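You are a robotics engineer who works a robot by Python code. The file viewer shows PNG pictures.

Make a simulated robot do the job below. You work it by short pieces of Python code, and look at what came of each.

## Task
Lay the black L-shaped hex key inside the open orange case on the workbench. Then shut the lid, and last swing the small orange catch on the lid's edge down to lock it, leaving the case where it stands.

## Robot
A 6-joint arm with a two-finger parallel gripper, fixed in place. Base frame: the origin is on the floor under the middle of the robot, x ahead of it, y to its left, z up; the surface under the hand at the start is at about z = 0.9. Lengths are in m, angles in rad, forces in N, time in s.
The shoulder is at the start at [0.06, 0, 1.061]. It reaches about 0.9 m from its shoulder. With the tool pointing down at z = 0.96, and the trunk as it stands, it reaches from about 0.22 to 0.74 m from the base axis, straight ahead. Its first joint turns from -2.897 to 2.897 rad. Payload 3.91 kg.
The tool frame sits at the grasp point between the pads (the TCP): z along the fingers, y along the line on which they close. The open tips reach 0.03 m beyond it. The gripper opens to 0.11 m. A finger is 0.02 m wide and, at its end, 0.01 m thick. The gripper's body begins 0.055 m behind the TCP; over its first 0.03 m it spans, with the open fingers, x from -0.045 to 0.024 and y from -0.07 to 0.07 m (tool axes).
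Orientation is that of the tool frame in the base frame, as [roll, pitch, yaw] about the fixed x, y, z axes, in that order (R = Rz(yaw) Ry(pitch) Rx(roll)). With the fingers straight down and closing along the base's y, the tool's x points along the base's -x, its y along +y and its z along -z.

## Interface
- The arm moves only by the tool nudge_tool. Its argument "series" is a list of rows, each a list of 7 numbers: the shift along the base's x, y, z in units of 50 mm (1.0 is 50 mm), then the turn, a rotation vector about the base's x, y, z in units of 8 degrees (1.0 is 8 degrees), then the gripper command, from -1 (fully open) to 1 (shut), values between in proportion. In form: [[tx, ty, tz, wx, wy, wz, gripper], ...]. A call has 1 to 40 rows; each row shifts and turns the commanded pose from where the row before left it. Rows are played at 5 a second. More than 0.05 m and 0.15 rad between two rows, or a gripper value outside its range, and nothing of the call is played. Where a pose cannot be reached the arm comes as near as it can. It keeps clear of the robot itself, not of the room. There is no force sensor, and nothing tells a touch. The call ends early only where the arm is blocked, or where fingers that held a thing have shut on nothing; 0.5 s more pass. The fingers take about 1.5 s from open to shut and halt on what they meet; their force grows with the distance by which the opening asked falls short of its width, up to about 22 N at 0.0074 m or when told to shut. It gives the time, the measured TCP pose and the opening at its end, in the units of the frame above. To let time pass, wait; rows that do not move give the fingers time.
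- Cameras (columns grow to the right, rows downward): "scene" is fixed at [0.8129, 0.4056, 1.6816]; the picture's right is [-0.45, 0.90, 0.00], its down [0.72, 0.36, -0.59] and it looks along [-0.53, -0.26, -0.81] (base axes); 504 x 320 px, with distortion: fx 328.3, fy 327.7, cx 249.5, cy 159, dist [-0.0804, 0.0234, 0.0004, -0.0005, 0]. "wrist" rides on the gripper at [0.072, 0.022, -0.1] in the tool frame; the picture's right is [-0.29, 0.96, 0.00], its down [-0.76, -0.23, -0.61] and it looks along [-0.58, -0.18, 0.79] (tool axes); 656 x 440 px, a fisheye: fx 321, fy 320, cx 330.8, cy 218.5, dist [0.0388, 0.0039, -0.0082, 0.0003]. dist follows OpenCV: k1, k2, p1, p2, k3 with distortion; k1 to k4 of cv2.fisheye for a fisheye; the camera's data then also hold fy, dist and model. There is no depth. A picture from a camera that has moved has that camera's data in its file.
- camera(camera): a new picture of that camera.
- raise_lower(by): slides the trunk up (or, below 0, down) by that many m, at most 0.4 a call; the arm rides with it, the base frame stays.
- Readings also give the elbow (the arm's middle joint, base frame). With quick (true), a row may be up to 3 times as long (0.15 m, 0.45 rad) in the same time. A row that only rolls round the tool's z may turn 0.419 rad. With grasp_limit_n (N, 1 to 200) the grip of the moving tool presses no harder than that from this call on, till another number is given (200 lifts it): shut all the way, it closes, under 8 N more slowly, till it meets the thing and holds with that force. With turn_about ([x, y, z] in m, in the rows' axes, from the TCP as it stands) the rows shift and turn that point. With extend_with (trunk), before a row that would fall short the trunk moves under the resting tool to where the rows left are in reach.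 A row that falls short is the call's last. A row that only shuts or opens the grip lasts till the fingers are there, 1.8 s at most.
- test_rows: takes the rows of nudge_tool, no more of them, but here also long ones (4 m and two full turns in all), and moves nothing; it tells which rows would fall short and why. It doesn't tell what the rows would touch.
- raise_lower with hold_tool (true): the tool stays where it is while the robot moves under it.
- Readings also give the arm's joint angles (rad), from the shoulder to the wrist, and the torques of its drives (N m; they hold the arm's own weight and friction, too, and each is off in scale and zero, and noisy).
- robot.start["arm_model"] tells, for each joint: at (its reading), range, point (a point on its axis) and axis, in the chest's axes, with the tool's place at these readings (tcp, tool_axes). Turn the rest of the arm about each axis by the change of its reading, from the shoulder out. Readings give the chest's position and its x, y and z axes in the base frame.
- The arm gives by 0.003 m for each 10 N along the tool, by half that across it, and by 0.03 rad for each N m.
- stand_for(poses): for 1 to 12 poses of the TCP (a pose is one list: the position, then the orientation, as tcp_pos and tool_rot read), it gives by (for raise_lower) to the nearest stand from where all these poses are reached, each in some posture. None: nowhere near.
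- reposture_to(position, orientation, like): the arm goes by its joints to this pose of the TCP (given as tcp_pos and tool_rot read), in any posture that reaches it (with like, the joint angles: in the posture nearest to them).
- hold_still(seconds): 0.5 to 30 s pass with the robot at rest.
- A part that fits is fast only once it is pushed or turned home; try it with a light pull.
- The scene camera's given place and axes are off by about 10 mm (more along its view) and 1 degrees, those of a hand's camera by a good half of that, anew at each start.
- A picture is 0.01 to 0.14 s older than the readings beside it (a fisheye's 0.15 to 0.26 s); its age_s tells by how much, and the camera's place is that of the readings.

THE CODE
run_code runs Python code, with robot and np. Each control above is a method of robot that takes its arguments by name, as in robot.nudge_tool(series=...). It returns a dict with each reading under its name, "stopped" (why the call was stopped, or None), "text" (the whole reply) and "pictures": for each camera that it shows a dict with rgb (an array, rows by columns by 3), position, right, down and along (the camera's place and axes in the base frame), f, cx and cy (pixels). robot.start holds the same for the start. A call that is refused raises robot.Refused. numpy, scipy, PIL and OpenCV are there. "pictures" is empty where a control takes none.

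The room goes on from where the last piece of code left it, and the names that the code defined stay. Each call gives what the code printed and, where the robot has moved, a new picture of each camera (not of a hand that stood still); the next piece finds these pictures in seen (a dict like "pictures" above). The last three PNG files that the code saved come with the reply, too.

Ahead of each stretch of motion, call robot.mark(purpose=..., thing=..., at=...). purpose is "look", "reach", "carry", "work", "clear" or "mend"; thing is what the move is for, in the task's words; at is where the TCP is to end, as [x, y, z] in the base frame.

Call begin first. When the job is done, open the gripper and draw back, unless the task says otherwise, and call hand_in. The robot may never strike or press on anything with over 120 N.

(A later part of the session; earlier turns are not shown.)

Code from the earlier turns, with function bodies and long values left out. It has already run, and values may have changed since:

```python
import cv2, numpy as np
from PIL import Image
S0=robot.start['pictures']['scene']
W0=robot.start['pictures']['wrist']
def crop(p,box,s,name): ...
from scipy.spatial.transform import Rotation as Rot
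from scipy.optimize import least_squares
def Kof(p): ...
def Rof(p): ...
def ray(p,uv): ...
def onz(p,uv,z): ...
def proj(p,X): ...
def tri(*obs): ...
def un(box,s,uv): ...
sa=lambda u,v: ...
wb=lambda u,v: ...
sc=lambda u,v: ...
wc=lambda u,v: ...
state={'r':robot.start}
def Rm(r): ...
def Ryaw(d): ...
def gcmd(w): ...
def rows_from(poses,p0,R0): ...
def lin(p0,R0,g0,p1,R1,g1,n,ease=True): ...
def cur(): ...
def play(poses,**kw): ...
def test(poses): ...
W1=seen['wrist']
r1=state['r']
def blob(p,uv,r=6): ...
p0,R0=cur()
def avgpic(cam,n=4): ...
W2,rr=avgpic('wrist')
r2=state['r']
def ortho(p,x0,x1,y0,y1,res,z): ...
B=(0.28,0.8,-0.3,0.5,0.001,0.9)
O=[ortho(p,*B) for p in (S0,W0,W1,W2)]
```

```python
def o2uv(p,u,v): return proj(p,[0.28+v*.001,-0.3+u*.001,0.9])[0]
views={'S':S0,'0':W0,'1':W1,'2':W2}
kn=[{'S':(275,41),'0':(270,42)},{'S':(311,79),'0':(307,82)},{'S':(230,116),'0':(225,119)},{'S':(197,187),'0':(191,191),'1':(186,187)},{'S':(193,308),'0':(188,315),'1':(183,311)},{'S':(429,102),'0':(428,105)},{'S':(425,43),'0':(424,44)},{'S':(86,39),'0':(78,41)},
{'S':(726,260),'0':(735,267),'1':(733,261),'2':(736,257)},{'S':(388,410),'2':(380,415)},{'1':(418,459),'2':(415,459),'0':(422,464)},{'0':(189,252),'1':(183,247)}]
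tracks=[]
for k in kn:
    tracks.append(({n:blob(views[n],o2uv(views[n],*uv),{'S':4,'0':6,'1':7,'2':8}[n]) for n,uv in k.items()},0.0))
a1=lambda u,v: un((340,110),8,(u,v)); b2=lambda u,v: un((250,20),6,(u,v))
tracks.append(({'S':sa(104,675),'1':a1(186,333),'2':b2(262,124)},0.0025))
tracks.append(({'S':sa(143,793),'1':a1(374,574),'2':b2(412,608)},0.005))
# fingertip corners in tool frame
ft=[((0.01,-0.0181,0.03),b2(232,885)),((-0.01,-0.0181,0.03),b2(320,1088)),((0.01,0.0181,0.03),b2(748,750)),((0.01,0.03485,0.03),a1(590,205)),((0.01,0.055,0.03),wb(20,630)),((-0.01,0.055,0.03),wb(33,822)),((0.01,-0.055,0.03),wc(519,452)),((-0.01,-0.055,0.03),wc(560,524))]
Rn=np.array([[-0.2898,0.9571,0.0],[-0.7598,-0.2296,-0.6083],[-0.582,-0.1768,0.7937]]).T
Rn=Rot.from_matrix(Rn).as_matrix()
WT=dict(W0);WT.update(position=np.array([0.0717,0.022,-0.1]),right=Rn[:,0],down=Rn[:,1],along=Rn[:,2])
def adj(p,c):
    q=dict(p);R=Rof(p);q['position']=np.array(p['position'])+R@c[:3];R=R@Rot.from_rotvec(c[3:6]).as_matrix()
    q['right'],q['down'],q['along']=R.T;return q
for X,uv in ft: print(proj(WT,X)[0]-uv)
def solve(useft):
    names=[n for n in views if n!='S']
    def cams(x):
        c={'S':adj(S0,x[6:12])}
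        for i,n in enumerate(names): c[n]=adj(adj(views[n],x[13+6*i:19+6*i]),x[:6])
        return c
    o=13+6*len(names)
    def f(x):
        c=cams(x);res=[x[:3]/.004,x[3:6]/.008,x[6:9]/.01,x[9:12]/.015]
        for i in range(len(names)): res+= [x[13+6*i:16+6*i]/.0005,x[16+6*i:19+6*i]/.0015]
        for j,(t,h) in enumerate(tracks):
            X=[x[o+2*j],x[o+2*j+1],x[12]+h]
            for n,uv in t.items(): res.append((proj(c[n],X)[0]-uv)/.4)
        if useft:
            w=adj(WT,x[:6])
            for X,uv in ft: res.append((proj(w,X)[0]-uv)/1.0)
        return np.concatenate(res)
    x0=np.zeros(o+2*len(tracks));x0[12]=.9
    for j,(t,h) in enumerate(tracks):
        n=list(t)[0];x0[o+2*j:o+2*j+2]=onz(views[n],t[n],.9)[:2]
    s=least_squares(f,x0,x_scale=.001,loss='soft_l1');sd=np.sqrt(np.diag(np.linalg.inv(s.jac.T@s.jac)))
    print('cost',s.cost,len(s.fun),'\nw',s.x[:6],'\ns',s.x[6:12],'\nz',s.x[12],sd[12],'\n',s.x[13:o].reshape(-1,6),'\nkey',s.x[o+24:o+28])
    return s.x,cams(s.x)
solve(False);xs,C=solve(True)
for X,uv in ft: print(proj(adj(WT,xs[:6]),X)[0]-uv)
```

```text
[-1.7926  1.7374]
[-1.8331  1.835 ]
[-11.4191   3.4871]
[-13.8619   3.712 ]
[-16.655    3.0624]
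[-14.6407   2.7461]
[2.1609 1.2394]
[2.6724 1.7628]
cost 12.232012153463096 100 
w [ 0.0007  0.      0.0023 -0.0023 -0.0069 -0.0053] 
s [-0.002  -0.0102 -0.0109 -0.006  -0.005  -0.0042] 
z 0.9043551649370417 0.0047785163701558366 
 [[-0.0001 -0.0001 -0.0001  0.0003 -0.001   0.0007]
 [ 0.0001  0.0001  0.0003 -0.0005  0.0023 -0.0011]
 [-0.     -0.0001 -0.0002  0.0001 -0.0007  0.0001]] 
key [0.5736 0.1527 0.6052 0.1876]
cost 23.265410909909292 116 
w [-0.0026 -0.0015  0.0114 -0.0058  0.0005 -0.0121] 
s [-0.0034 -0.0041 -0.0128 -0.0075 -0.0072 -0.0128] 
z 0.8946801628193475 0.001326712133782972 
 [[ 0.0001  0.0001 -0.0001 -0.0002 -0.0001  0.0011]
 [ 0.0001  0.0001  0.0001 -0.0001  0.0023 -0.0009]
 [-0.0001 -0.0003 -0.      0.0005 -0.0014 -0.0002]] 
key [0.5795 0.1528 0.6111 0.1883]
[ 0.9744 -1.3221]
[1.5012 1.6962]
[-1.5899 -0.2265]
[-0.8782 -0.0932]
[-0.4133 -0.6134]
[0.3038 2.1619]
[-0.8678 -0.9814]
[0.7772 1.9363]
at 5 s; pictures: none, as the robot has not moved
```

```python
def hp(im):
    g=im.astype(np.float32).mean(2);return cv2.GaussianBlur(g,(0,0),1.5)/(cv2.GaussianBlur(g,(0,0),7)+1)-1
def woodmask(im):
    f=im.astype(float);r,g,b=f[...,0],f[...,1],f[...,2]
    m=(r>135)&(g/(r+1)>.8)&(b/(r+1)>.6)&(b/(r+1)<.92)
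    m=cv2.erode(m.astype(np.uint8),np.ones((13,13),np.uint8));return m
def matches(C,z,pairs,B=(0.28,0.8,-0.3,0.5),h=18,step=22,thr=.72,sr=5):
    O={n:ortho(C[n],*B,.001,z) for n in set(sum(map(list,pairs),[]))};H={n:hp(o) for n,o in O.items()};M={n:woodmask(o) for n,o in O.items()}
    out=[]
    for a,b in pairs:
        k=0
        for i in range(h+sr,H[a].shape[0]-h-sr,step):
            for j in range(h+sr,H[a].shape[1]-h-sr,step):
                if not(M[a][i-h:i+h+1,j-h:j+h+1].all() and M[b][i-h:i+h+1,j-h:j+h+1].all()): continue
                R=cv2.matchTemplate(H[b][i-h-sr:i+h+sr+1,j-h-sr:j+h+sr+1],H[a][i-h:i+h+1,j-h:j+h+1],cv2.TM_CCOEFF_NORMED)
                y,x=np.unravel_index(R.argmax(),R.shape)
                if R.max()<thr or min(x,y)==0 or max(x,y)==2*sr: continue
                dy=.5*(R[y-1,x]-R[y+1,x])/(R[y-1,x]-2*R[y,x]+R[y+1,x]);dx=.5*(R[y,x-1]-R[y,x+1])/(R[y,x-1]-2*R[y,x]+R[y,x+1])
                ua=proj(C[a],[B[0]+i*.001,B[2]+j*.001,z])[0];ub=proj(C[b],[B[0]+(i+y+dy-sr)*.001,B[2]+(j+x+dx-sr)*.001,z])[0]
                out.append((a,b,ua,ub));k+=1
        print(a,b,k)
    return out
MM=matches(C,xs[12],[('0','1'),('1','2'),('0','2'),('S','0'),('S','1'),('S','2')])
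def camray(p,uv): return Rof(p).T@ray(p,uv)[1]
def solve2(useft=True,extra=None):
    names=[n for n in views if n!='S'];o=15
    G={}
    for a,b,ua,ub in MM: G.setdefault((a,b),[]).append((camray(views[a],ua),camray(views[b],ub),0,.0009))
    for t,h in tracks:
        ns=list(t)
        for a,b in zip(ns,ns[1:]): G.setdefault((a,b),[]).append((camray(views[a],t[a]),camray(views[b],t[b]),h,.0006))
    G={k:[np.array(z) for z in zip(*v)] for k,v in G.items()}
    def cams(x):
        c={'S':adj(S0,x[6:12])}
        for i,n in enumerate(names): c[n]=adj(adj(views[n],x[o+6*i:o+6+6*i]),x[:6])
        return c
    def hit(p,d,z):
        d=d@Rof(p).T;return (p['position']+d*((z-p['position'][2])/d[:,2])[:,None])[:,:2]
    def f(x):
        c=cams(x);res=[x[:3]/[.004,.004,.007],x[3:6]/.008,x[6:9]/[.008,.008,.014],x[9:12]/.015,x[13:15]/.001]
        for i in range(len(names)): res+= [x[o+6*i:o+3+6*i]/.0005,x[o+3+6*i:o+6+6*i]/.0015]
        for (a,b),(da,db,h,s) in G.items(): res.append(((hit(c[a],da,x[12]+h)-hit(c[b],db,x[12]+h))/s[:,None]).ravel())
        if useft:
            w=adj(WT,x[:6])
            for X,uv in ft: res.append((proj(w,np.array(X)+[np.sign(X[0])*x[13],np.sign(X[1])*x[14],0])[0]-uv)/.6)
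        return np.concatenate(res)
    x0=np.zeros(o+6*len(names));x0[12]=.9
    s=least_squares(f,x0,x_scale=.001,loss='soft_l1',f_scale=2);sd=np.sqrt(np.diag(np.linalg.inv(s.jac.T@s.jac)))
    print('cost',s.cost,len(s.fun),'\nw',s.x[:6],sd[:6],'\ns',s.x[6:12],'\nz',s.x[12],sd[12],'pad',s.x[13:15],'\n',s.x[o:].reshape(-1,6),'\n',s.fun[-16:])
    return s.x,cams(s.x)
solve2(False);xs,C=solve2()
for n in 'S12': print(n,onz(C[n],tracks[-2][0][n],xs[12]+.0025),onz(C[n],tracks[-1][0][n],xs[12]+.005))
print(onz(C['2'],b2(232,133),xs[12]+.0025)-onz(C['2'],b2(291,114),xs[12]+.0025))
```

```text
0 1 160
1 2 18
0 2 19
S 0 219
S 1 170
S 2 31
cost 108.34179139804564 1308 
w [-0.0002  0.0008  0.006  -0.0057 -0.0032 -0.0129] [0.0017 0.0032 0.0045 0.0013 0.0039 0.0049] 
s [-0.0038 -0.0049 -0.0094 -0.0026 -0.0067 -0.012 ] 
z 0.9031093764521033 0.0052504079230688795 pad [ 0. -0.] 
 [[-0.0003 -0.0002 -0.0001 -0.0008  0.0021  0.0008]
 [ 0.0006  0.0003  0.0008  0.0002  0.0005 -0.0008]
 [-0.0002 -0.     -0.0006  0.0004 -0.0036 -0.0004]] 
 [ 0.1775  0.4998 -0.1624  0.5895  0.3638  0.0818 -0.3723  0.1814  0.2465
 -0.1714  0.258   0.0044 -3.5182  0.025   0.343   0.1198]
cost 110.97892780548969 1324 
w [-0.0019 -0.0009  0.0092 -0.0057 -0.0039 -0.0119] [0.0002 0.0002 0.0008 0.0013 0.0016 0.0016] 
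s [-0.006  -0.0023 -0.0086 -0.0027 -0.0059 -0.0111] 
z 0.8986801384325702 0.0010858546851909604 pad [-0.0006  0.0009] 
 [[-0.0001 -0.     -0.0002 -0.0011  0.0023  0.0008]
 [ 0.0007  0.0003  0.0007  0.0001  0.0006 -0.0009]
 [-0.0003 -0.0003 -0.0005  0.0009 -0.0038 -0.0005]] 
 [ 0.1642 -0.4216 -0.5041  0.08    0.005   0.2222  0.0029  0.6672 -0.5437
 -0.0143  0.5149 -0.1965 -0.1817 -0.5543  0.3704  0.3013]
S [0.5779 0.1509 0.9012] [0.6102 0.1871 0.9037]
1 [0.5782 0.1512 0.9012] [0.6094 0.1867 0.9037]
2 [0.5786 0.1516 0.9012] [0.61   0.1865 0.9037]
[ 0.0041 -0.0035  0.    ]
at 5 s; pictures: none, as the robot has not moved
```

```python
ZT=0.899
e=onz(C['2'],b2(262,124),ZT+.0025);c=onz(C['2'],b2(512,905),ZT+.0025);d=(c-e)/np.linalg.norm(c-e);ky=np.degrees(np.arctan2(d[1],d[0]));g=e+d*.056;g[2]=0.9303
print(ky,g)
robot.mark(purpose='reach',thing='black L-shaped hex key',at=[float(v) for v in g])
p0,R0=cur()
P=lin(p0,R0,gcmd(.036),g,Ryaw(ky),gcmd(.022),5)+[(g,Ryaw(ky),1)]
r=play(P)
```

```text
48.35337140151852 [0.6157 0.1934 0.9303]
time_s: 6.3
tcp_pos: [0.6132, 0.1958, 0.9296]
tool_rot: [-3.14, -0.004, -2.294]
finger_gap: 0.0049
joint angles: [-0.337, 0.983, 0.0, 0.969, -0.002, 1.192, -0.508]
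joint torques: [0.91, -17.61, -0.42, -7.88, -0.46, -0.33, -0.04]
elbow: [0.3301, 0.0951, 1.287]
joints allow a turn about the tool's z of: [3.491, -2.443]
trunk travel left (down, up): [-0.501, 0.089]
chest position: [0.0008, 0.002, 1.061]
chest axes: [[1.0, 0.0002, -0.0006], [-0.0002, 1.0, -0.001], [0.0006, 0.001, 1.0]]
at 6 s; pictures: scene, wrist
```

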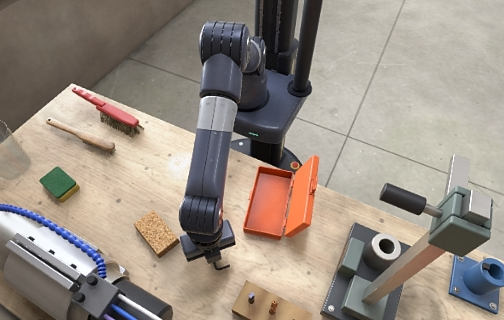

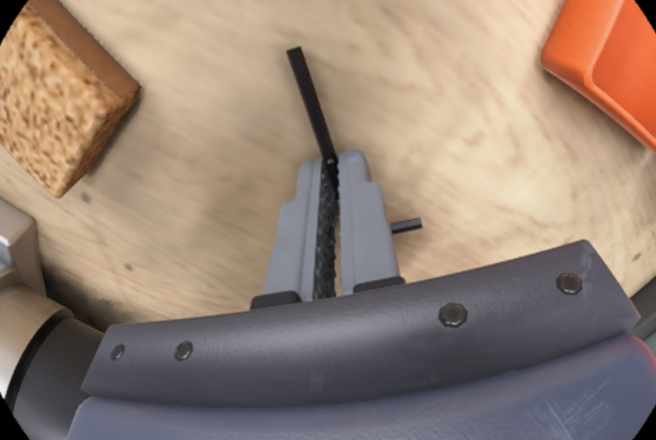

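```python
W3=seen['wrist'];r3=state['r']
cw=lambda p: adj(p,xs[:6]); cs=lambda p: adj(p,xs[6:12])
C['3']=cw(W3)
b1=lambda u,v: un((436,0),5,(u,v))
pts={'rimFL':[('S',sa(375,615)),('0',wb(370,655)),('1',b1(110,663))],
'rimNL':[('S',sa(483,185)),('0',wb(192,45))],
'rimFR':[('S',sa(642,670)),('0',wb(615,548)),('1',b1(512,670))],
'lidtipF':[('S',sa(797,580)),('0',wb(915,617)),('1',b1(925,897))],
'lidbotF':[('S',sa(665,670)),('0',wb(645,540)),('1',b1(548,680))],
'catchtipF':[('S',sa(880,345)),('0',wb(992,372))],'catchtipN':[('S',sa(893,258)),('0',wb(987,235))],'catchbaseF':[('S',sa(843,378)),('0',wb(915,362))],
}
for k,v in pts.items(): print(k,tri(*[(C[n],uv) for n,uv in v]))
print(onz(C['S'],sa(724,225),.933))
print('key',onz(C['3'],(294,49),.902),onz(C['3'],(421,223),.902))
crop(S0,(295,165,330,205),28,'a.png')
crop(W0,(616,30,656,90),18,'b.png')
crop(W2,(466,0,656,190),6,'c.png')
```

```text
rimFL (array([0.5229, 0.2342, 0.93  ]), [0.0003, 0.0009, 0.0011])
rimNL (array([0.3379, 0.1866, 0.931 ]), [0.0012, 0.0012])
rimFR (array([0.4995, 0.3266, 0.9312]), [0.0006, 0.0014, 0.0008])
lidtipF (array([0.4885, 0.3678, 1.0248]), [0.0004, 0.0005, 0.0007])
lidbotF (array([0.4973, 0.3346, 0.9351]), [0.0001, 0.0002, 0.0002])
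catchtipF (array([0.4098, 0.3616, 1.0461]), [0.0004, 0.0004])
catchtipN (array([0.3752, 0.3541, 1.0464]), [0.0005, 0.0005])
catchbaseF (array([0.4138, 0.3538, 1.0248]), [0.0003, 0.0003])
[0.3137 0.2799 0.933 ]
key [0.5782 0.154  0.902 ] [0.6148 0.2438 0.902 ]
at 6 s; pictures: a.png, b.png, c.png
```

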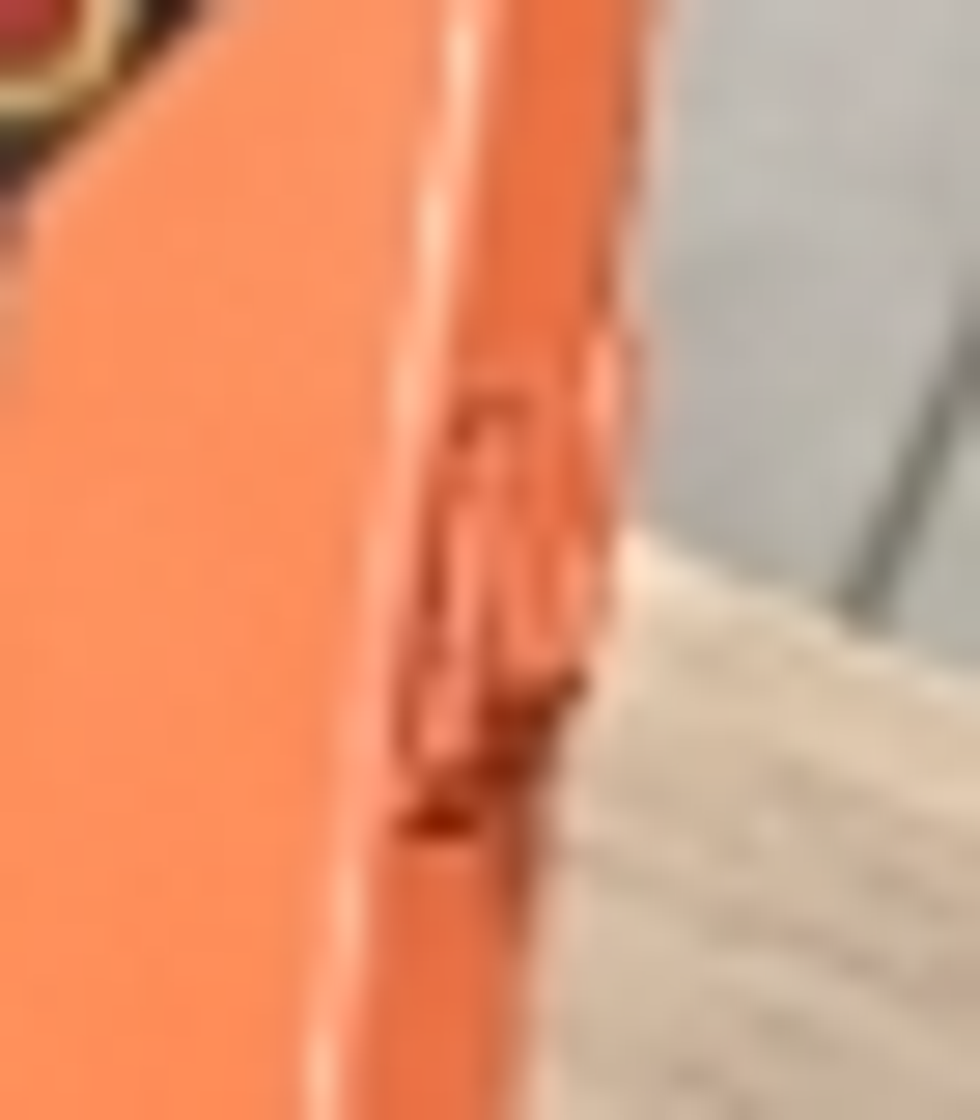

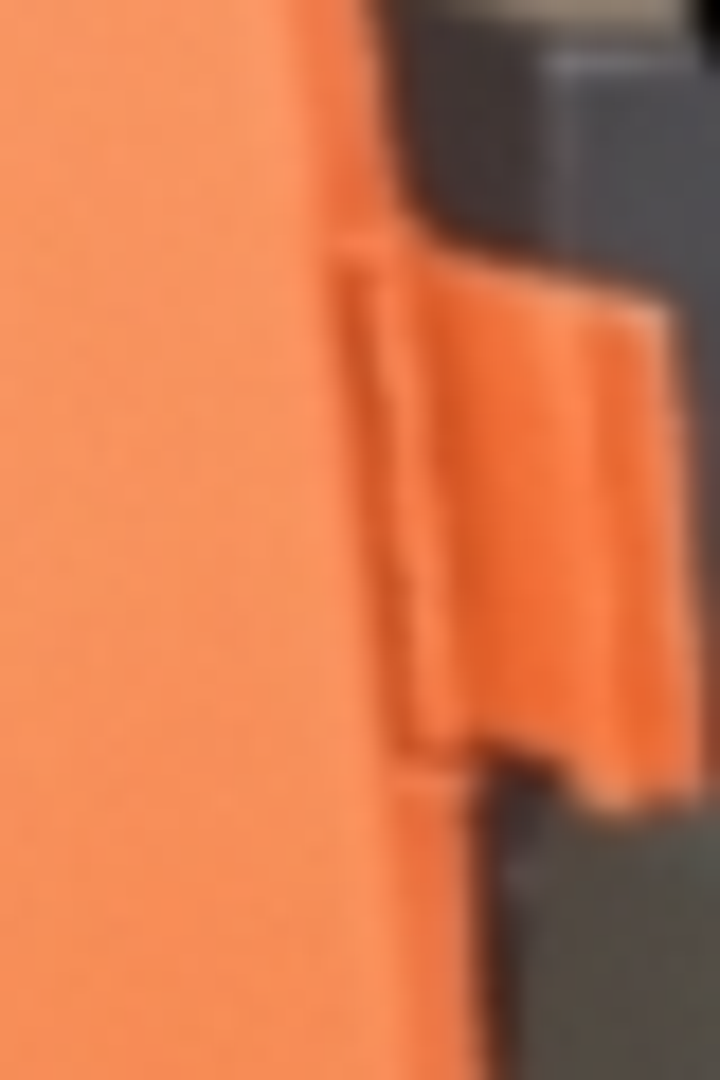

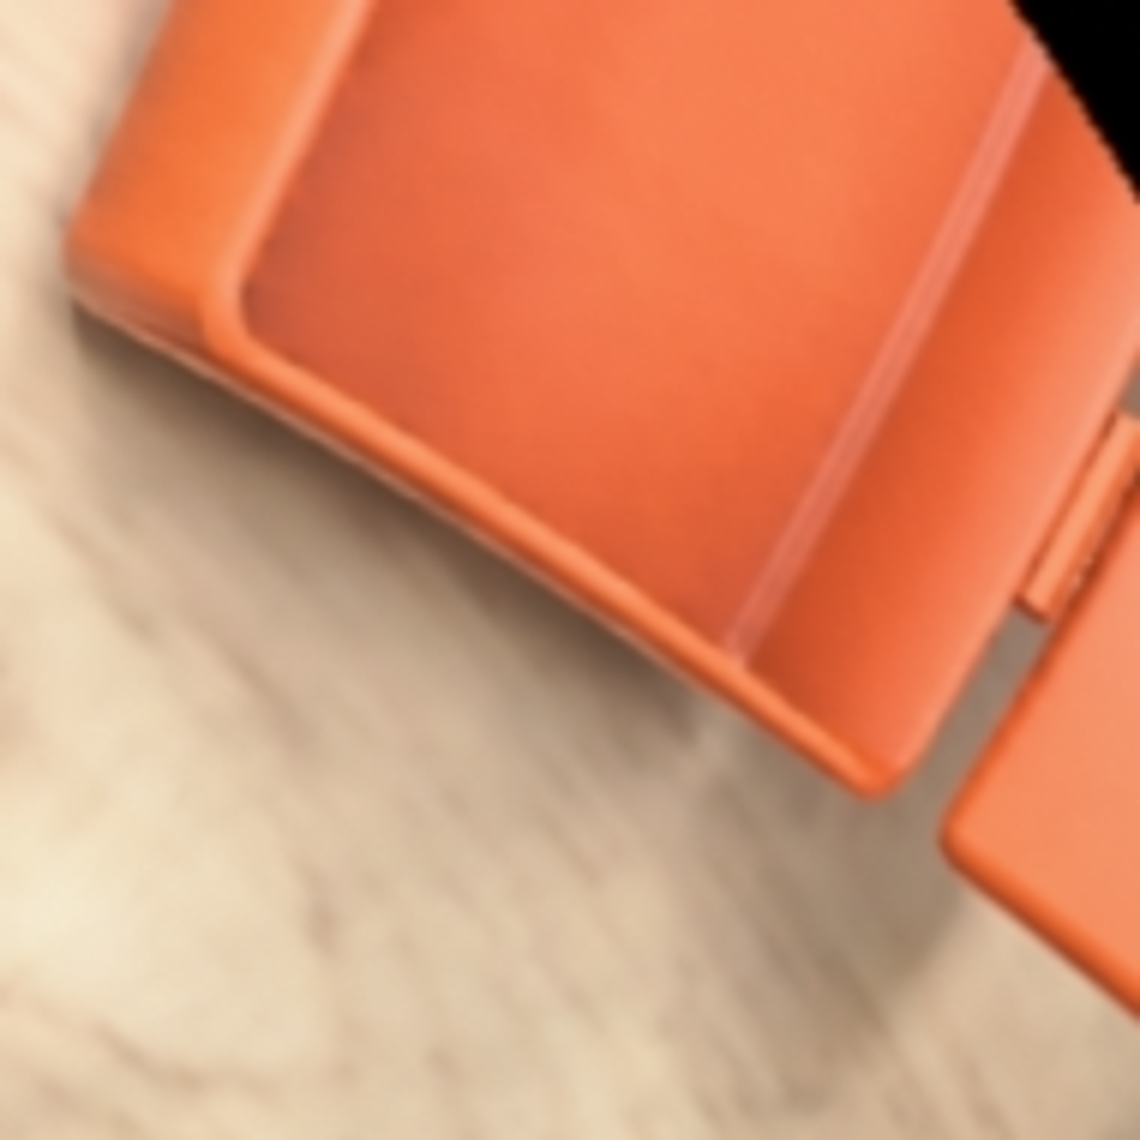

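```python
from scipy.interpolate import PchipInterpolator
CY=14.3;CC=np.array([0.4185,0.2568,0]);U=np.array([np.cos(np.radians(CY)),np.sin(np.radians(CY)),0]);V=np.array([-U[1],U[0],0])
def cp(u,v,z): return CC+U*u+V*v+[0,0,z]
def toc(X): X=np.array(X)-CC;return np.array([X@U,X@V,X[2]])
def spl(keys):
    # keys: (row index, pos, Rot, gap); first is the present pose
    t=[k[0] for k in keys];Rb=keys[0][2]
    Y=np.array([[*k[1],*(k[2]*Rb.inv()).as_rotvec(),k[3]] for k in keys]);f=PchipInterpolator(t,Y)
    return [(y[:3],Rot.from_rotvec(y[3:6])*Rb,gcmd(y[6])) for y in f(np.arange(1,t[-1]+1))]
tgt=cp(0.012,-0.017,0.934)
robot.mark(purpose='carry',thing='black L-shaped hex key',at=[float(v) for v in tgt])
p0,R0=cur()
P=spl([(0,p0,R0,0),(1,p0+[0,0,.01],R0,0),(3,p0+[-.008,.002,.05],Ryaw(46),0),(7,(p0+tgt)/2+[0,0,.075],Ryaw(30),0),(11,tgt+[.005,-.001,.058],Ryaw(CY+.5),0),(12,tgt+[0,0,.048],Ryaw(CY),0)])
r=play(P)
```

```text
time_s: 9.2
tcp_pos: [0.4353, 0.2416, 0.9833]
tool_rot: [-3.132, 0.001, -2.894]
finger_gap: 0.0048
joint angles: [-0.574, 0.569, 0.0, 1.532, -0.01, 1.04, 0.333]
joint torques: [-0.44, -14.27, -0.16, -8.17, 0.08, 0.08, -0.07]
elbow: [0.203, 0.0941, 1.3842]
joints allow a turn about the tool's z of: [2.618, -3.316]
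trunk travel left (down, up): [-0.501, 0.089]
chest position: [0.0008, 0.002, 1.0609]
chest axes: [[1.0, 0.0, -0.0006], [0.0, 1.0, -0.001], [0.0006, 0.001, 1.0]]
at 9 s; pictures: scene, wrist
```

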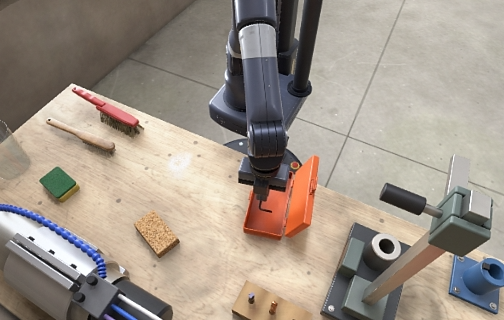

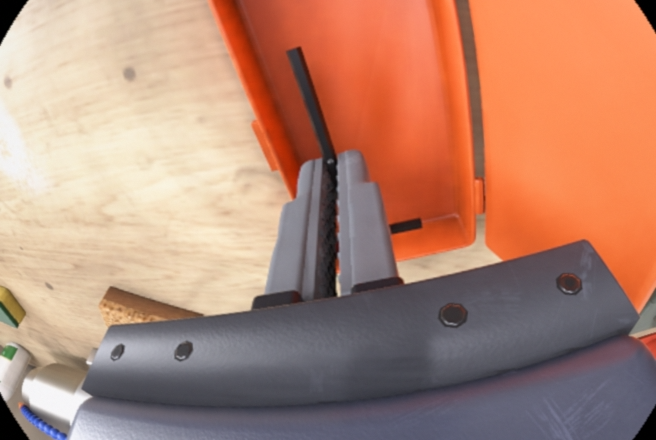

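```python
W4,_=avgpic('wrist');S4,_=avgpic('scene');r4=state['r'];C['4']=cw(W4)
crop(W4,(400,150,540,280),8,'a.png')
crop(W4,(220,80,330,200),8,'b.png')
crop(S4,(220,120,340,250),8,'c.png')
```

```text
at 9 s; pictures: a.png, b.png, c.png
```

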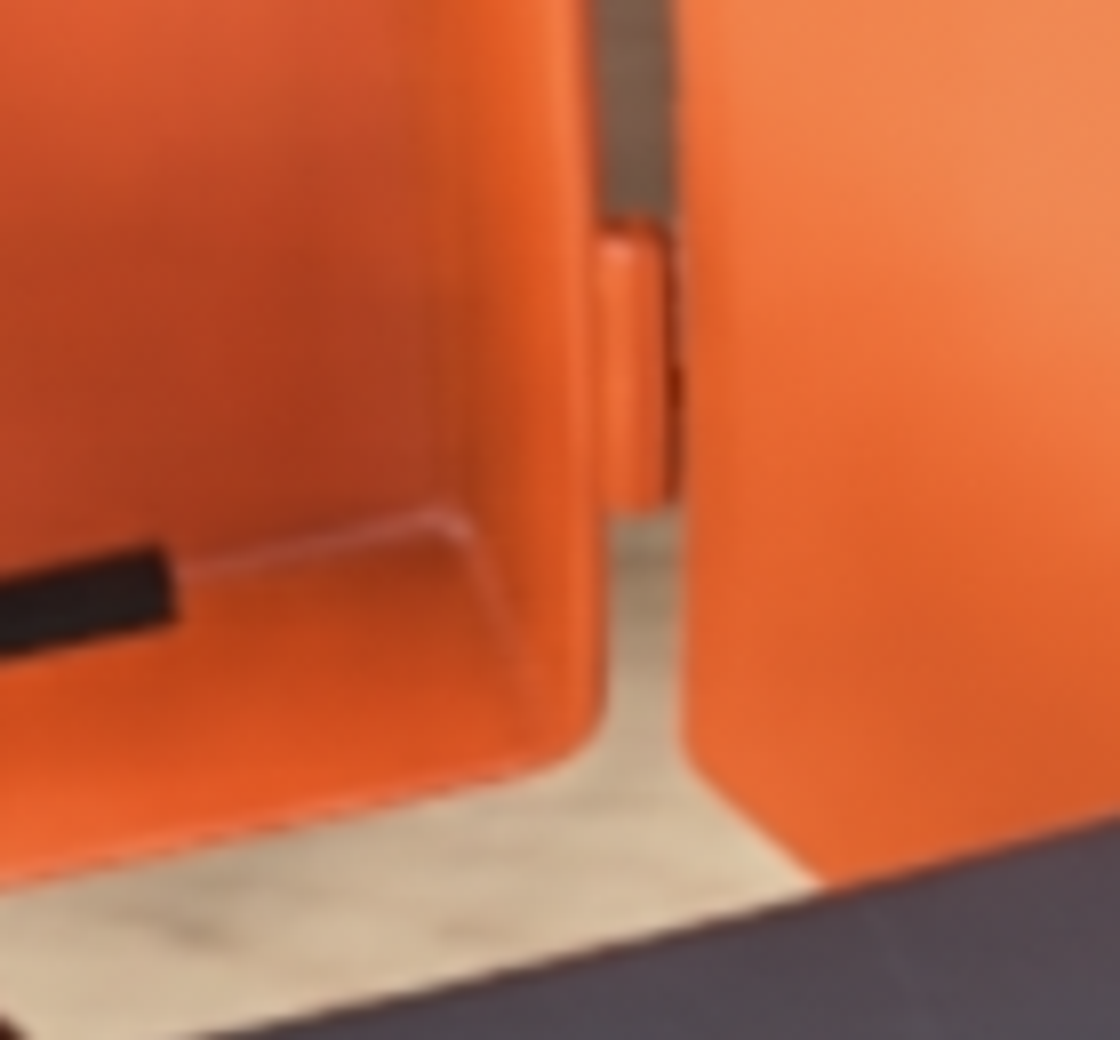

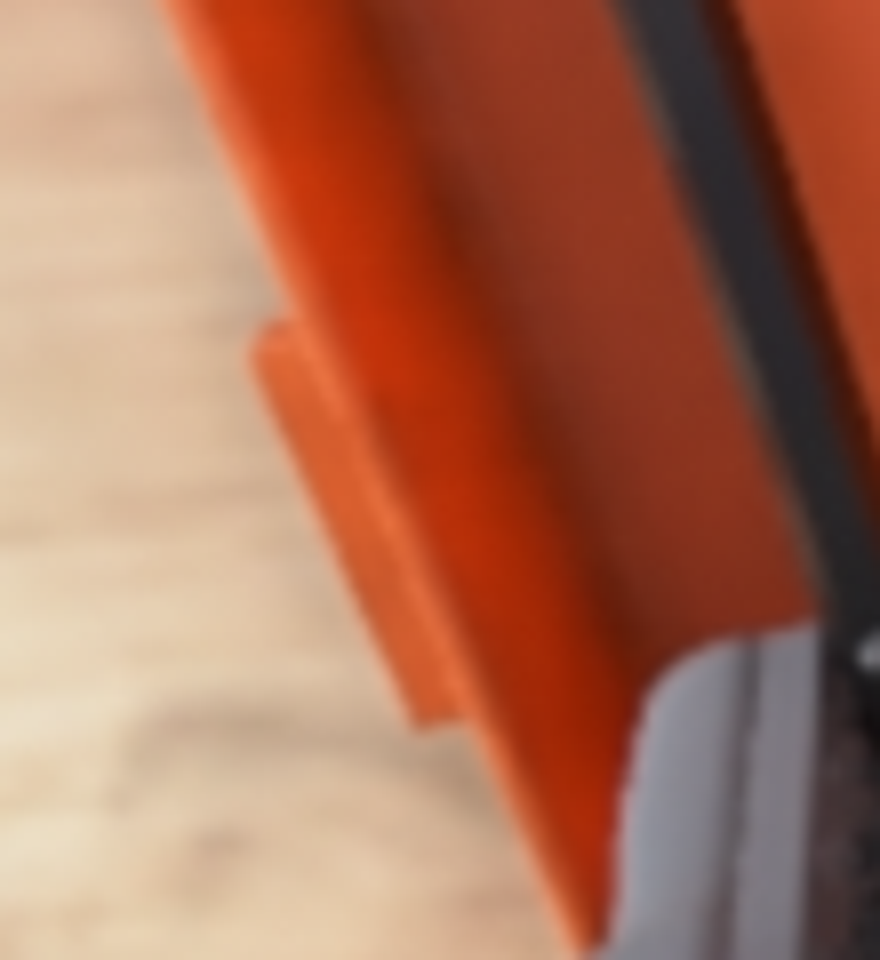

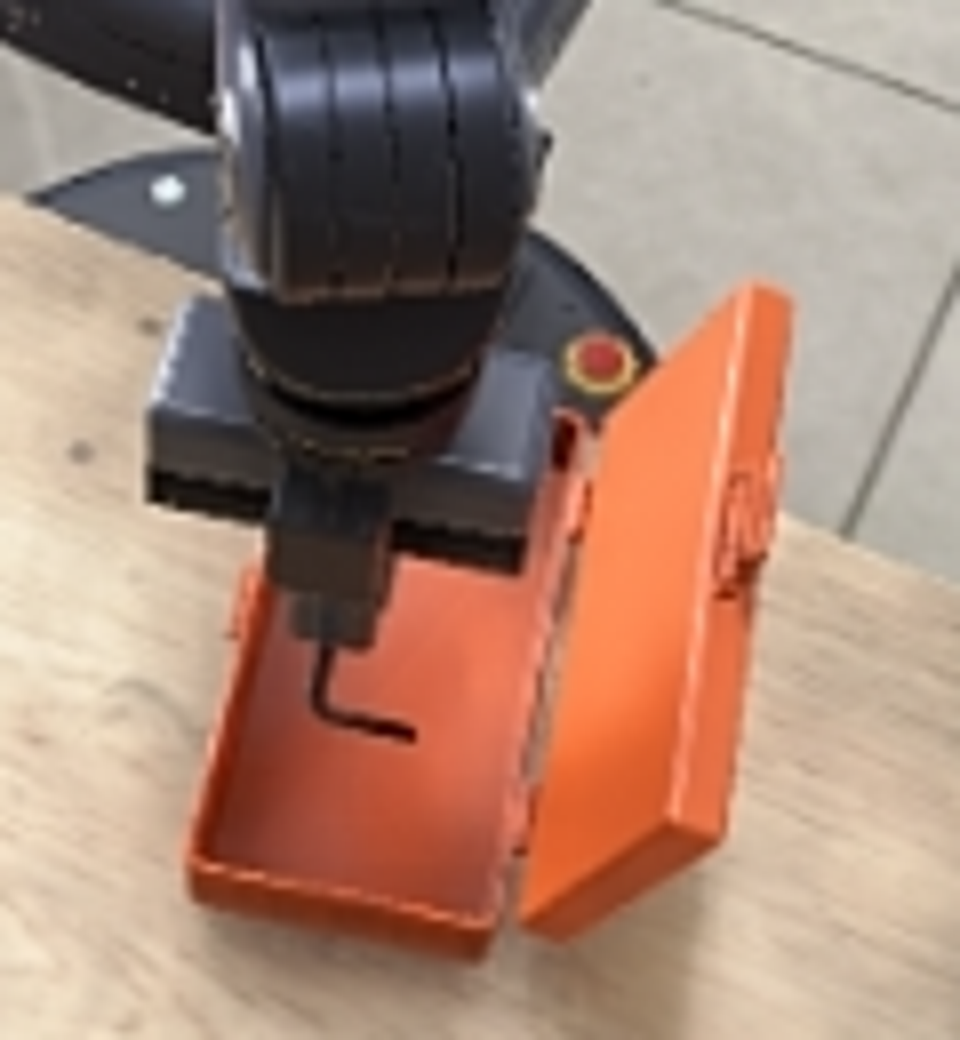

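```python
a4=lambda u,v: un((400,150),8,(u,v)); b4=lambda u,v: un((220,80),8,(u,v)); c4=lambda u,v: un((220,120),8,(u,v)); c2=lambda u,v: un((466,0),6,(u,v))
pts={'floor':[('0',wb(560,512)),('1',b1(440,605)),('4',a4(445,520))],
'hingeF':[('0',wb(620,476)),('1',b1(550,562)),('4',a4(638,512)),('2',c2(1035,612))],
'hingeN':[('0',wb(608,402)),('1',b1(572,455)),('4',a4(632,228)),('2',c2(1130,420))],
'lugF':[('4',b4(418,730)),('S',c4(228,632)),('1',b1(108,245))],'lugN':[('4',b4(250,352)),('S',c4(245,567)),('1',b1(115,95))],
'lidbot':[('4',a4(684,760)),('2',c2(940,845)),('1',b1(548,680)),('S',c4(520,922))],
'rimFR':[('4',a4(592,745)),('2',c2(878,797)),('1',b1(512,670)),('S',c4(492,925))],
'rimFL':[('2',c2(210,335)),('1',b1(110,663)),('S',c4(187,858))]}
for k,v in pts.items():
    X,e=tri(*[(C[n],uv) for n,uv in v]);print(k,toc(X),e)
def onu(p,uv,u):
    o,d=ray(p,uv);return toc(o+d*(u-(o-CC)@U)/(d@U))
for k,uv,u in [('lid in top',c4(672,822),.095),('lid out top',c4(722,840),.095),('lid out bot',c4(562,943),.095),('lid in bot',c4(520,922),.095),('N in',c4(748,282),-.095),('N out',c4(793,297),-.095),('catch ear',c4(730,596),.02),('catch tip',c4(768,556),.017)]: print(k,onu(C['S'],uv,u))
for k,uv,u in [('ear',un((616,30),18,(440,785)),.019),('tip',un((616,30),18,(700,800)),.017),('hook',un((616,30),18,(600,810)),.017),('root',un((616,30),18,(470,735)),.017),('tipN',un((616,30),18,(670,310)),-.017)]: print(k,onu(C['0'],uv,u))
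```

```text
floor [0.0914 0.0432 0.9051] [0.0007, 0.0003, 0.0004]
hingeF [0.0699 0.0503 0.9337] [0.0012, 0.0004, 0.0006, 0.0006]
hingeN [0.0462 0.0511 0.9323] [0.0008, 0.0002, 0.0004, 0.0006]
lugF [ 0.0131 -0.0546  0.9301] [0.0006, 0.0001, 0.0006]
lugN [-0.0141 -0.0547  0.9284] [0.0005, 0.0006, 0.001]
lidbot [0.0952 0.0551 0.9351] [0.0007, 0.0007, 0.0007, 0.001]
rimFR [0.0954 0.0479 0.9306] [0.0002, 0.0008, 0.0008, 0.0004]
rimFL [ 0.0953 -0.0486  0.9322] [0.001, 0.0009, 0.0003]
lid in top [0.095  0.0902 1.0244]
lid out top [0.095  0.1049 1.0196]
lid out bot [0.095  0.0696 0.9276]
lid in bot [0.095  0.0557 0.9368]
N in [-0.095   0.0897  1.0252]
N out [-0.095   0.1046  1.0217]
catch ear [0.02   0.0974 1.0247]
catch tip [0.017  0.1047 1.0453]
ear [0.019  0.0929 1.0293]
tip [0.017  0.1027 1.0473]
hook [0.017  0.0957 1.0433]
root [0.017  0.0977 1.0282]
tipN [-0.017   0.1071  1.0445]
at 9 s; pictures: none, as the robot has not moved
```

```python
tgt=cp(0.012,-0.013,0.9348)
robot.mark(purpose='carry',thing='black L-shaped hex key',at=[float(v) for v in tgt])
p0,R0=cur()
P=lin(p0,R0,1,tgt,Ryaw(CY),1,5)+[(tgt,Ryaw(CY),1),(tgt,Ryaw(CY),gcmd(.02))]
r=play(P);print(toc(r['tcp_pos']))
```

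```text
time_s: 10.8
tcp_pos: [0.4344, 0.2471, 0.934]
tool_rot: [3.137, 0.003, -2.895]
finger_gap: 0.0197
joint angles: [-0.581, 0.656, 0.0, 1.571, 0.003, 0.909, 0.332]
joint torques: [-0.44, -13.34, -0.36, -6.9, -0.13, 0.03, -0.02]
elbow: [0.2239, 0.1086, 1.3709]
joints allow a turn about the tool's z of: [2.618, -3.316]
trunk travel left (down, up): [-0.501, 0.089]
chest position: [0.0007, 0.0021, 1.0609]
chest axes: [[1.0, 0.0001, -0.0005], [-0.0001, 1.0, -0.0011], [0.0005, 0.0011, 1.0]]
[ 0.013  -0.0133  0.934 ]
at 11 s; pictures: scene, wrist
```

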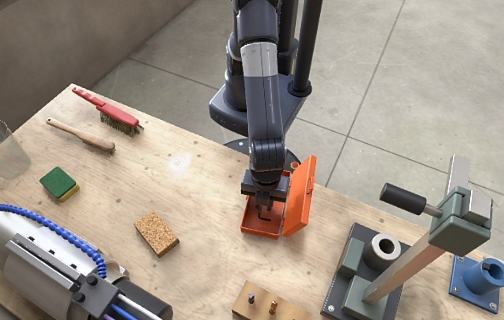

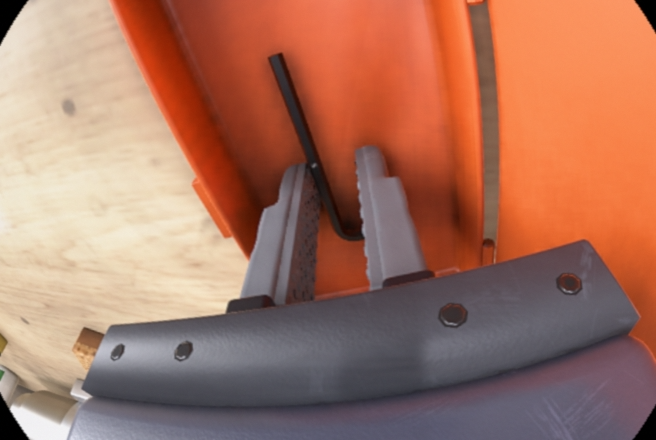

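```python
W5,_=avgpic('wrist');S5,_=avgpic('scene');r5=state['r'];C['5']=cw(W5)
crop(S5,(220,120,340,250),8,'c.png')
crop(W5,(150,0,550,300),3.5,'a.png')
def shift(A,Bp,box,s=6):
    a=cv2.resize(A['rgb'],None,fx=8,fy=8,interpolation=cv2.INTER_CUBIC);b=cv2.resize(Bp['rgb'],None,fx=8,fy=8,interpolation=cv2.INTER_CUBIC)
    x0,y0,x1,y1=[8*v for v in box];R=cv2.matchTemplate(b[y0-8*s:y1+8*s,x0-8*s:x1+8*s],a[y0:y1,x0:x1],cv2.TM_CCOEFF_NORMED)
    y,x=np.unravel_index(R.argmax(),R.shape);return np.array([x/8-s,y/8-s]),R.max()
for box,z in [((238,222,254,238),.92),((274,230,292,244),.93),((308,152,324,166),1.023),((300,216,316,232),1.023)]:
    sft,q=shift(S4,S5,box);c_=np.array([(box[0]+box[2])/2,(box[1]+box[3])/2]);print(sft,q,toc(onz(C['S'],c_,z)),toc(onz(C['S'],c_+sft,z))-toc(onz(C['S'],c_,z)))
print(toc(onz(C['5'],(224,238),.929)),toc(onz(C['5'],(192,182),.929)))
```

```text
[-2.625 -0.625] 0.98508173 [ 0.0964 -0.0406  0.92  ] [-0.0002 -0.0068  0.    ]
[-2.625 -0.625] 0.8974877 [0.0985 0.053  0.93  ] [-0.0002 -0.0066  0.    ]
[-2.625 -0.375] 0.9894461 [-0.0852  0.0985  1.023 ] [ 0.0003 -0.0066  0.    ]
[-2.875 -0.625] 0.9766307 [0.0962 0.1005 1.023 ] [-0.0001 -0.0064  0.    ]
[ 0.0158 -0.0621  0.929 ] [-0.0128 -0.0611  0.929 ]
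at 11 s; pictures: c.png, a.png
```

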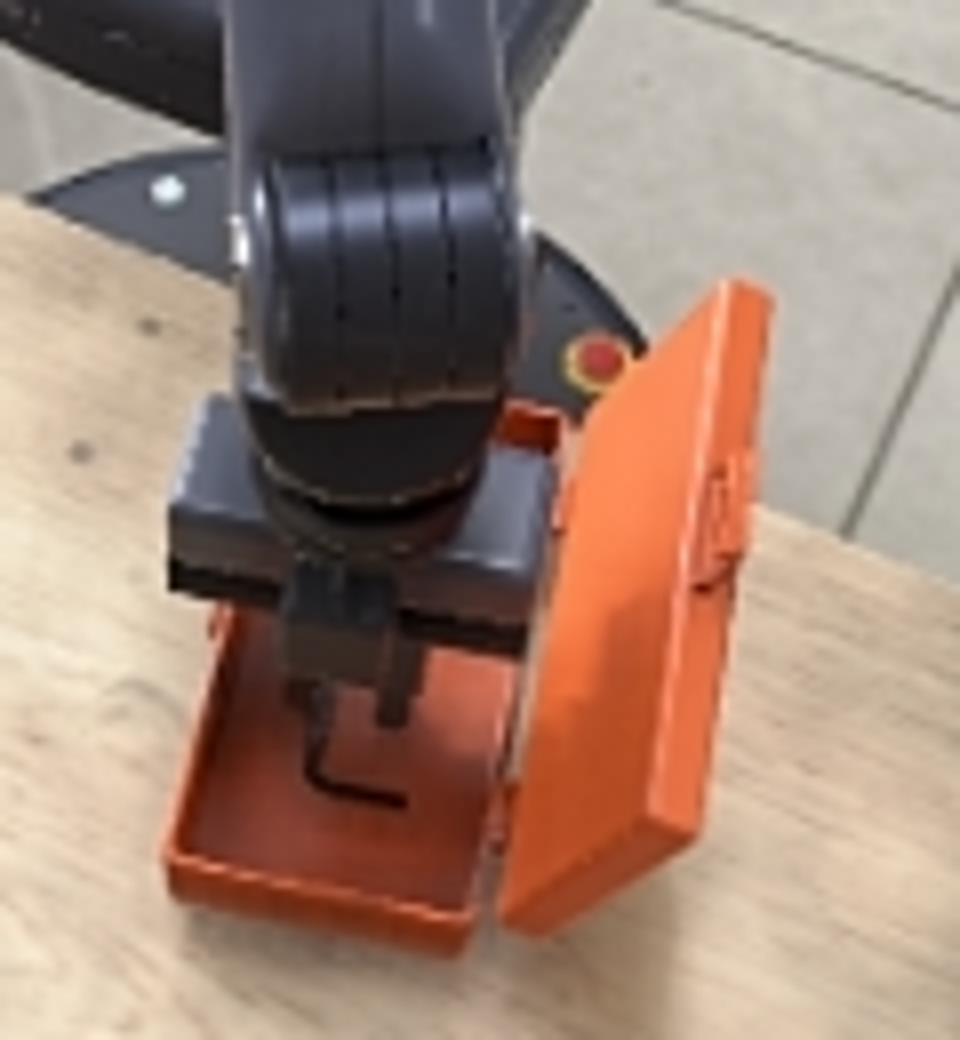

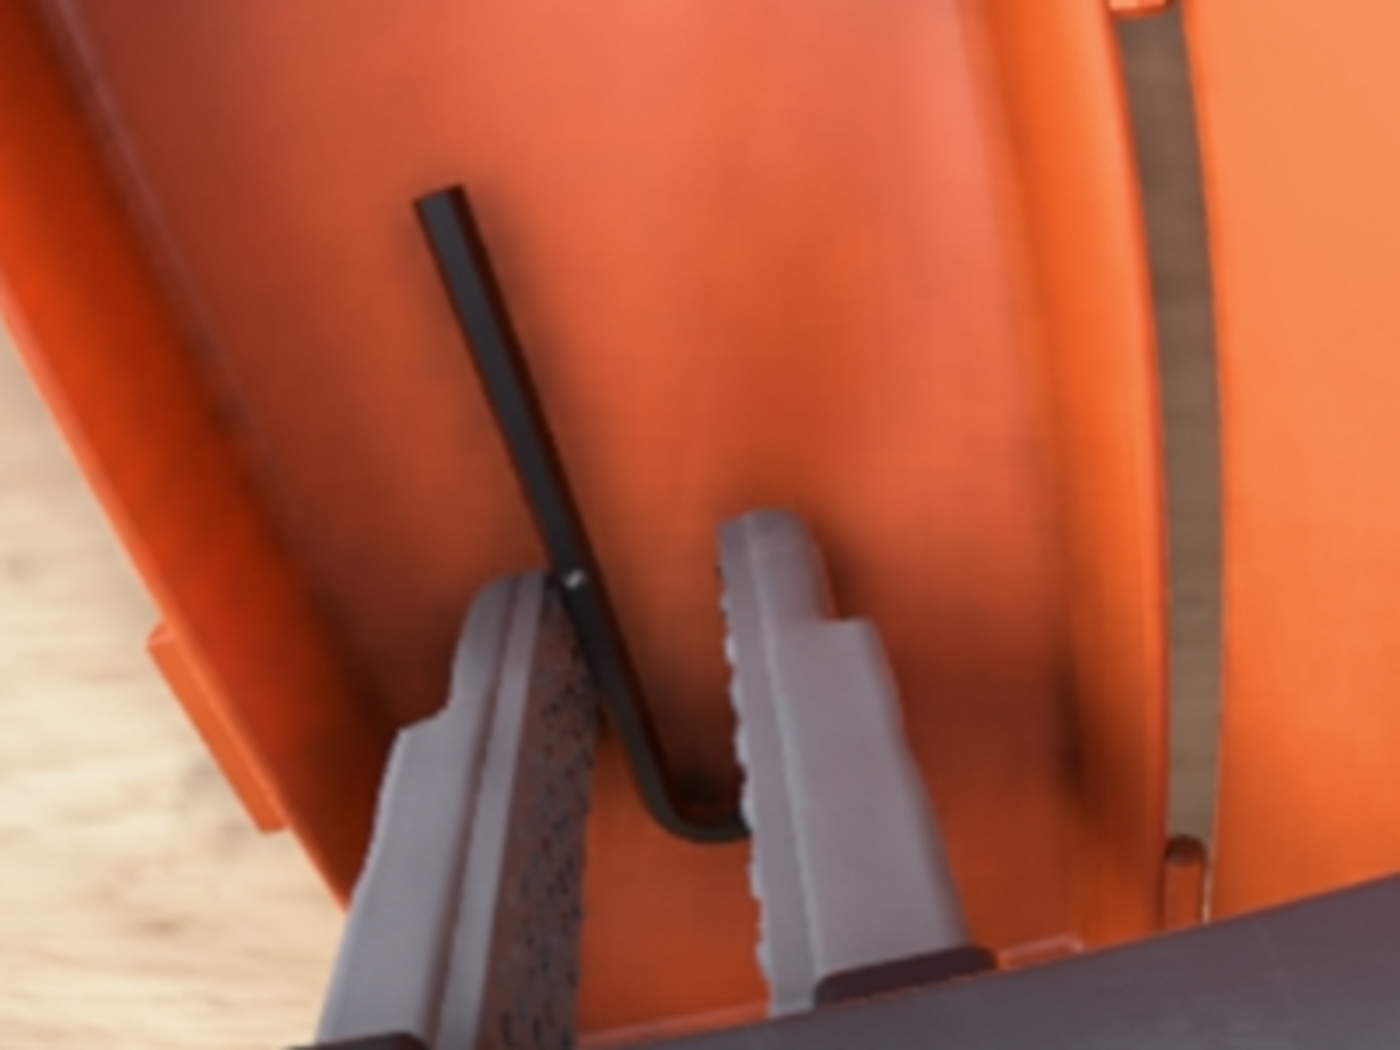

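```python
CC0=CC.copy();CC=CC0-0.0066*V
RY=Ryaw(CY);UL=-0.042
tgt=cp(UL,0.092,1.03)
robot.mark(purpose='clear',thing='black L-shaped hex key',at=[float(v) for v in cp(0.008,-0.005,0.985)])
p0,R0=cur()
r=play(spl([(0,p0,R0,.02),(1,cp(.013,-.006,.945),RY,.02),(3,cp(0.008,-0.005,0.985),RY,.02)]))
robot.mark(purpose='reach',thing='lid of the orange case',at=[float(v) for v in tgt])
p0,R0=cur()
P=spl([(0,p0,R0,.02),(2,cp(-.015,.006,1.036),RY,.03),(4,cp(-.038,.04,1.072),RY,.04),(6,cp(UL,.085,1.073),RY,.04),(7,cp(UL,.094,1.062),RY,.04),(10,tgt,RY,.04)])
r=play(P);print(toc(r['tcp_pos']))
```

```text
time_s: 12.0
tcp_pos: [0.4274, 0.2466, 0.9843]
tool_rot: [3.14, 0.0, -2.893]
finger_gap: 0.0199
joint angles: [-0.588, 0.559, 0.0, 1.543, 0.003, 1.04, 0.339]
joint torques: [-0.83, -14.03, -0.47, -7.9, 0.07, 0.02, 0.0]
elbow: [0.201, 0.0931, 1.3867]
joints allow a turn about the tool's z of: [2.618, -3.316]
trunk travel left (down, up): [-0.501, 0.089]
chest position: [0.0009, 0.002, 1.0609]
chest axes: [[1.0, 0.0, -0.0006], [0.0, 1.0, -0.001], [0.0006, 0.001, 1.0]]
time_s: 14.5
tcp_pos: [0.3563, 0.3287, 1.0286]
tool_rot: [-3.14, -0.003, -2.888]
finger_gap: 0.0403
joint angles: [-0.836, 0.494, 0.0, 1.487, 0.002, 1.162, 0.583]
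joint torques: [-0.72, -13.04, -0.25, -8.9, 0.01, -0.06, 0.03]
elbow: [0.1591, 0.1077, 1.3952]
joints allow a turn about the tool's z of: [2.269, -3.491]
trunk travel left (down, up): [-0.501, 0.089]
chest position: [0.0006, 0.0021, 1.0609]
chest axes: [[1.0, 0.0, -0.0004], [0.0, 1.0, -0.0012], [0.0004, 0.0012, 1.0]]
[-0.0425  0.0916  1.0286]
at 14 s; pictures: scene, wrist
```

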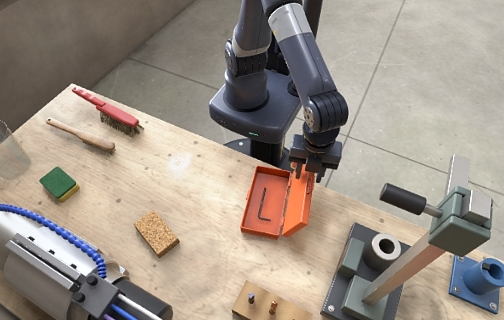

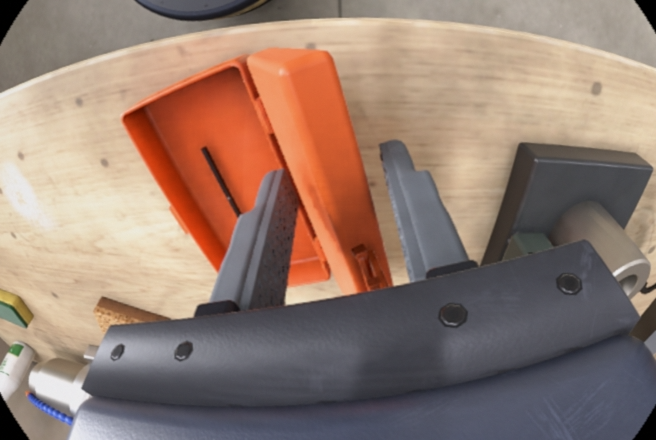

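```python
W6,_=avgpic('wrist');S6,_=avgpic('scene');C['6']=cw(W6)
crop(W6,(230,30,430,310),4.5,'a.png')
for k,uv in [('in top',(281,72)),('out top',(330,52)),('in bot',(248,62))]: print(k,onu(C['6'],uv,-.095))
# finger profile in tool frame
WTc=adj(WT,xs[:6])
def onx(uv,x=.0095):
    o,d=ray(WTc,uv);return o+d*(x-o[0])/d[0]
for uv in [(748,750),(850,725),(905,765),(960,915),(1035,910),(1110,1110),(1190,1250)]: print(onx(b2(*uv))-[0,.0181,0])
H=np.array([0.052,0.932])
def lidpt(th,a,n):
    t=np.radians(th);return H+a*np.array([-np.cos(t),np.sin(t)])+n*np.array([np.sin(t),np.cos(t)])
def axes2(ph):
    f=np.radians(ph);return np.array([np.cos(f),np.sin(f)]),np.array([np.sin(f),-np.cos(f)])
def Rt(ph): return Rot.from_rotvec(U*np.radians(ph))*RY
print(toc(CC+Rt(30).as_matrix()[:,2]),axes2(30))
def draw(items,name):
    ims=[]
    for th,ca,t,ph,g in items:
        im=np.full((520,560,3),255,np.uint8);f=lambda P:np.array([[(p[0]+.14)*2000,(1.15-p[1])*2000] for p in P]).round().astype(np.int32)
        pl=lambda P,c:cv2.polylines(im,[f(P)],True,c,1,cv2.LINE_AA)
        pl([(-.14,.9),(.14,.9)],(0,0,0));pl([(-.048,.9),(.048,.9),(.048,.932),(-.048,.932)],(255,90,0));pl([(-.048,.929),(-.0545,.929),(-.0545,.925),(-.048,.925)],(255,90,0))
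        pl([lidpt(th,a,n) for a,n in[(.004,.001),(.1,.001),(.1,.017),(.004,.017)]],(255,90,0))
        c=np.radians(ca);pl([lidpt(th,.105+l*np.cos(c)+w*np.sin(c),.006-l*np.sin(c)+w*np.cos(c)) for l,w in[(0,.001),(.021,.001),(.021,.004),(0,.004)]],(200,0,0))
        y,z=axes2(ph)
        for s in(1,-1): pl([t+s*y*(g/2+a)+z*b for a,b in[(0,.03),(.01,.03),(.011,.008),(.016,.006),(.018,-.055),(0,-.055)]],(0,0,200))
        pl([t+y*a+z*b for a,b in[(-.07,-.055),(.07,-.055),(.07,-.11),(-.07,-.11)]],(0,0,200));ims.append(im)
    while len(ims)%3: ims.append(np.full_like(ims[0],255))
    Image.fromarray(np.vstack([np.hstack(ims[i:i+3]) for i in range(0,len(ims),3)])).save(name)
def arc(th):
    ph=np.interp(th,[0,15,90,111],[32,32,0,0]);g=np.interp(th,[0,12,25,111],[.046,.04,.038,.04]);a=np.interp(th,[0,12,30,111],[.083,.079,.076,.075])
    y,z=axes2(ph);P=lidpt(th,a,.0178);E=lidpt(th,.1,.0175);P=P+y*max(0,(E-P)@y)
    return P-y*g/2-z*.03,ph,g
draw([(th,0,*arc(th)) for th in(111,85,60,35,15,0)],'b.png')
ths=[108,101,93,85,77,69,61,53,45,37,30,23,17,12,8,4,1.5,0]
PA=[(cp(UL,*arc(th)[0]),Rt(arc(th)[1]),gcmd(arc(th)[2])) for th in ths]
test(PA)
```

```text
in top [-0.095   0.0892  1.0228]
out top [-0.095   0.1043  1.0115]
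in bot [-0.095   0.0578  0.947 ]
[0.0095 0.0009 0.03  ]
[0.0095 0.0082 0.0301]
[0.0095 0.0107 0.0222]
[0.0095 0.0104 0.0023]
[0.0095 0.0146 0.001 ]
[ 0.0095  0.014  -0.0183]
[ 0.0095  0.0149 -0.0293]
[-0.     0.5   -0.866] (array([0.866, 0.5  ]), array([ 0.5  , -0.866]))
every row is in reach
at 14 s; pictures: scene, wrist, a.png, b.png
```

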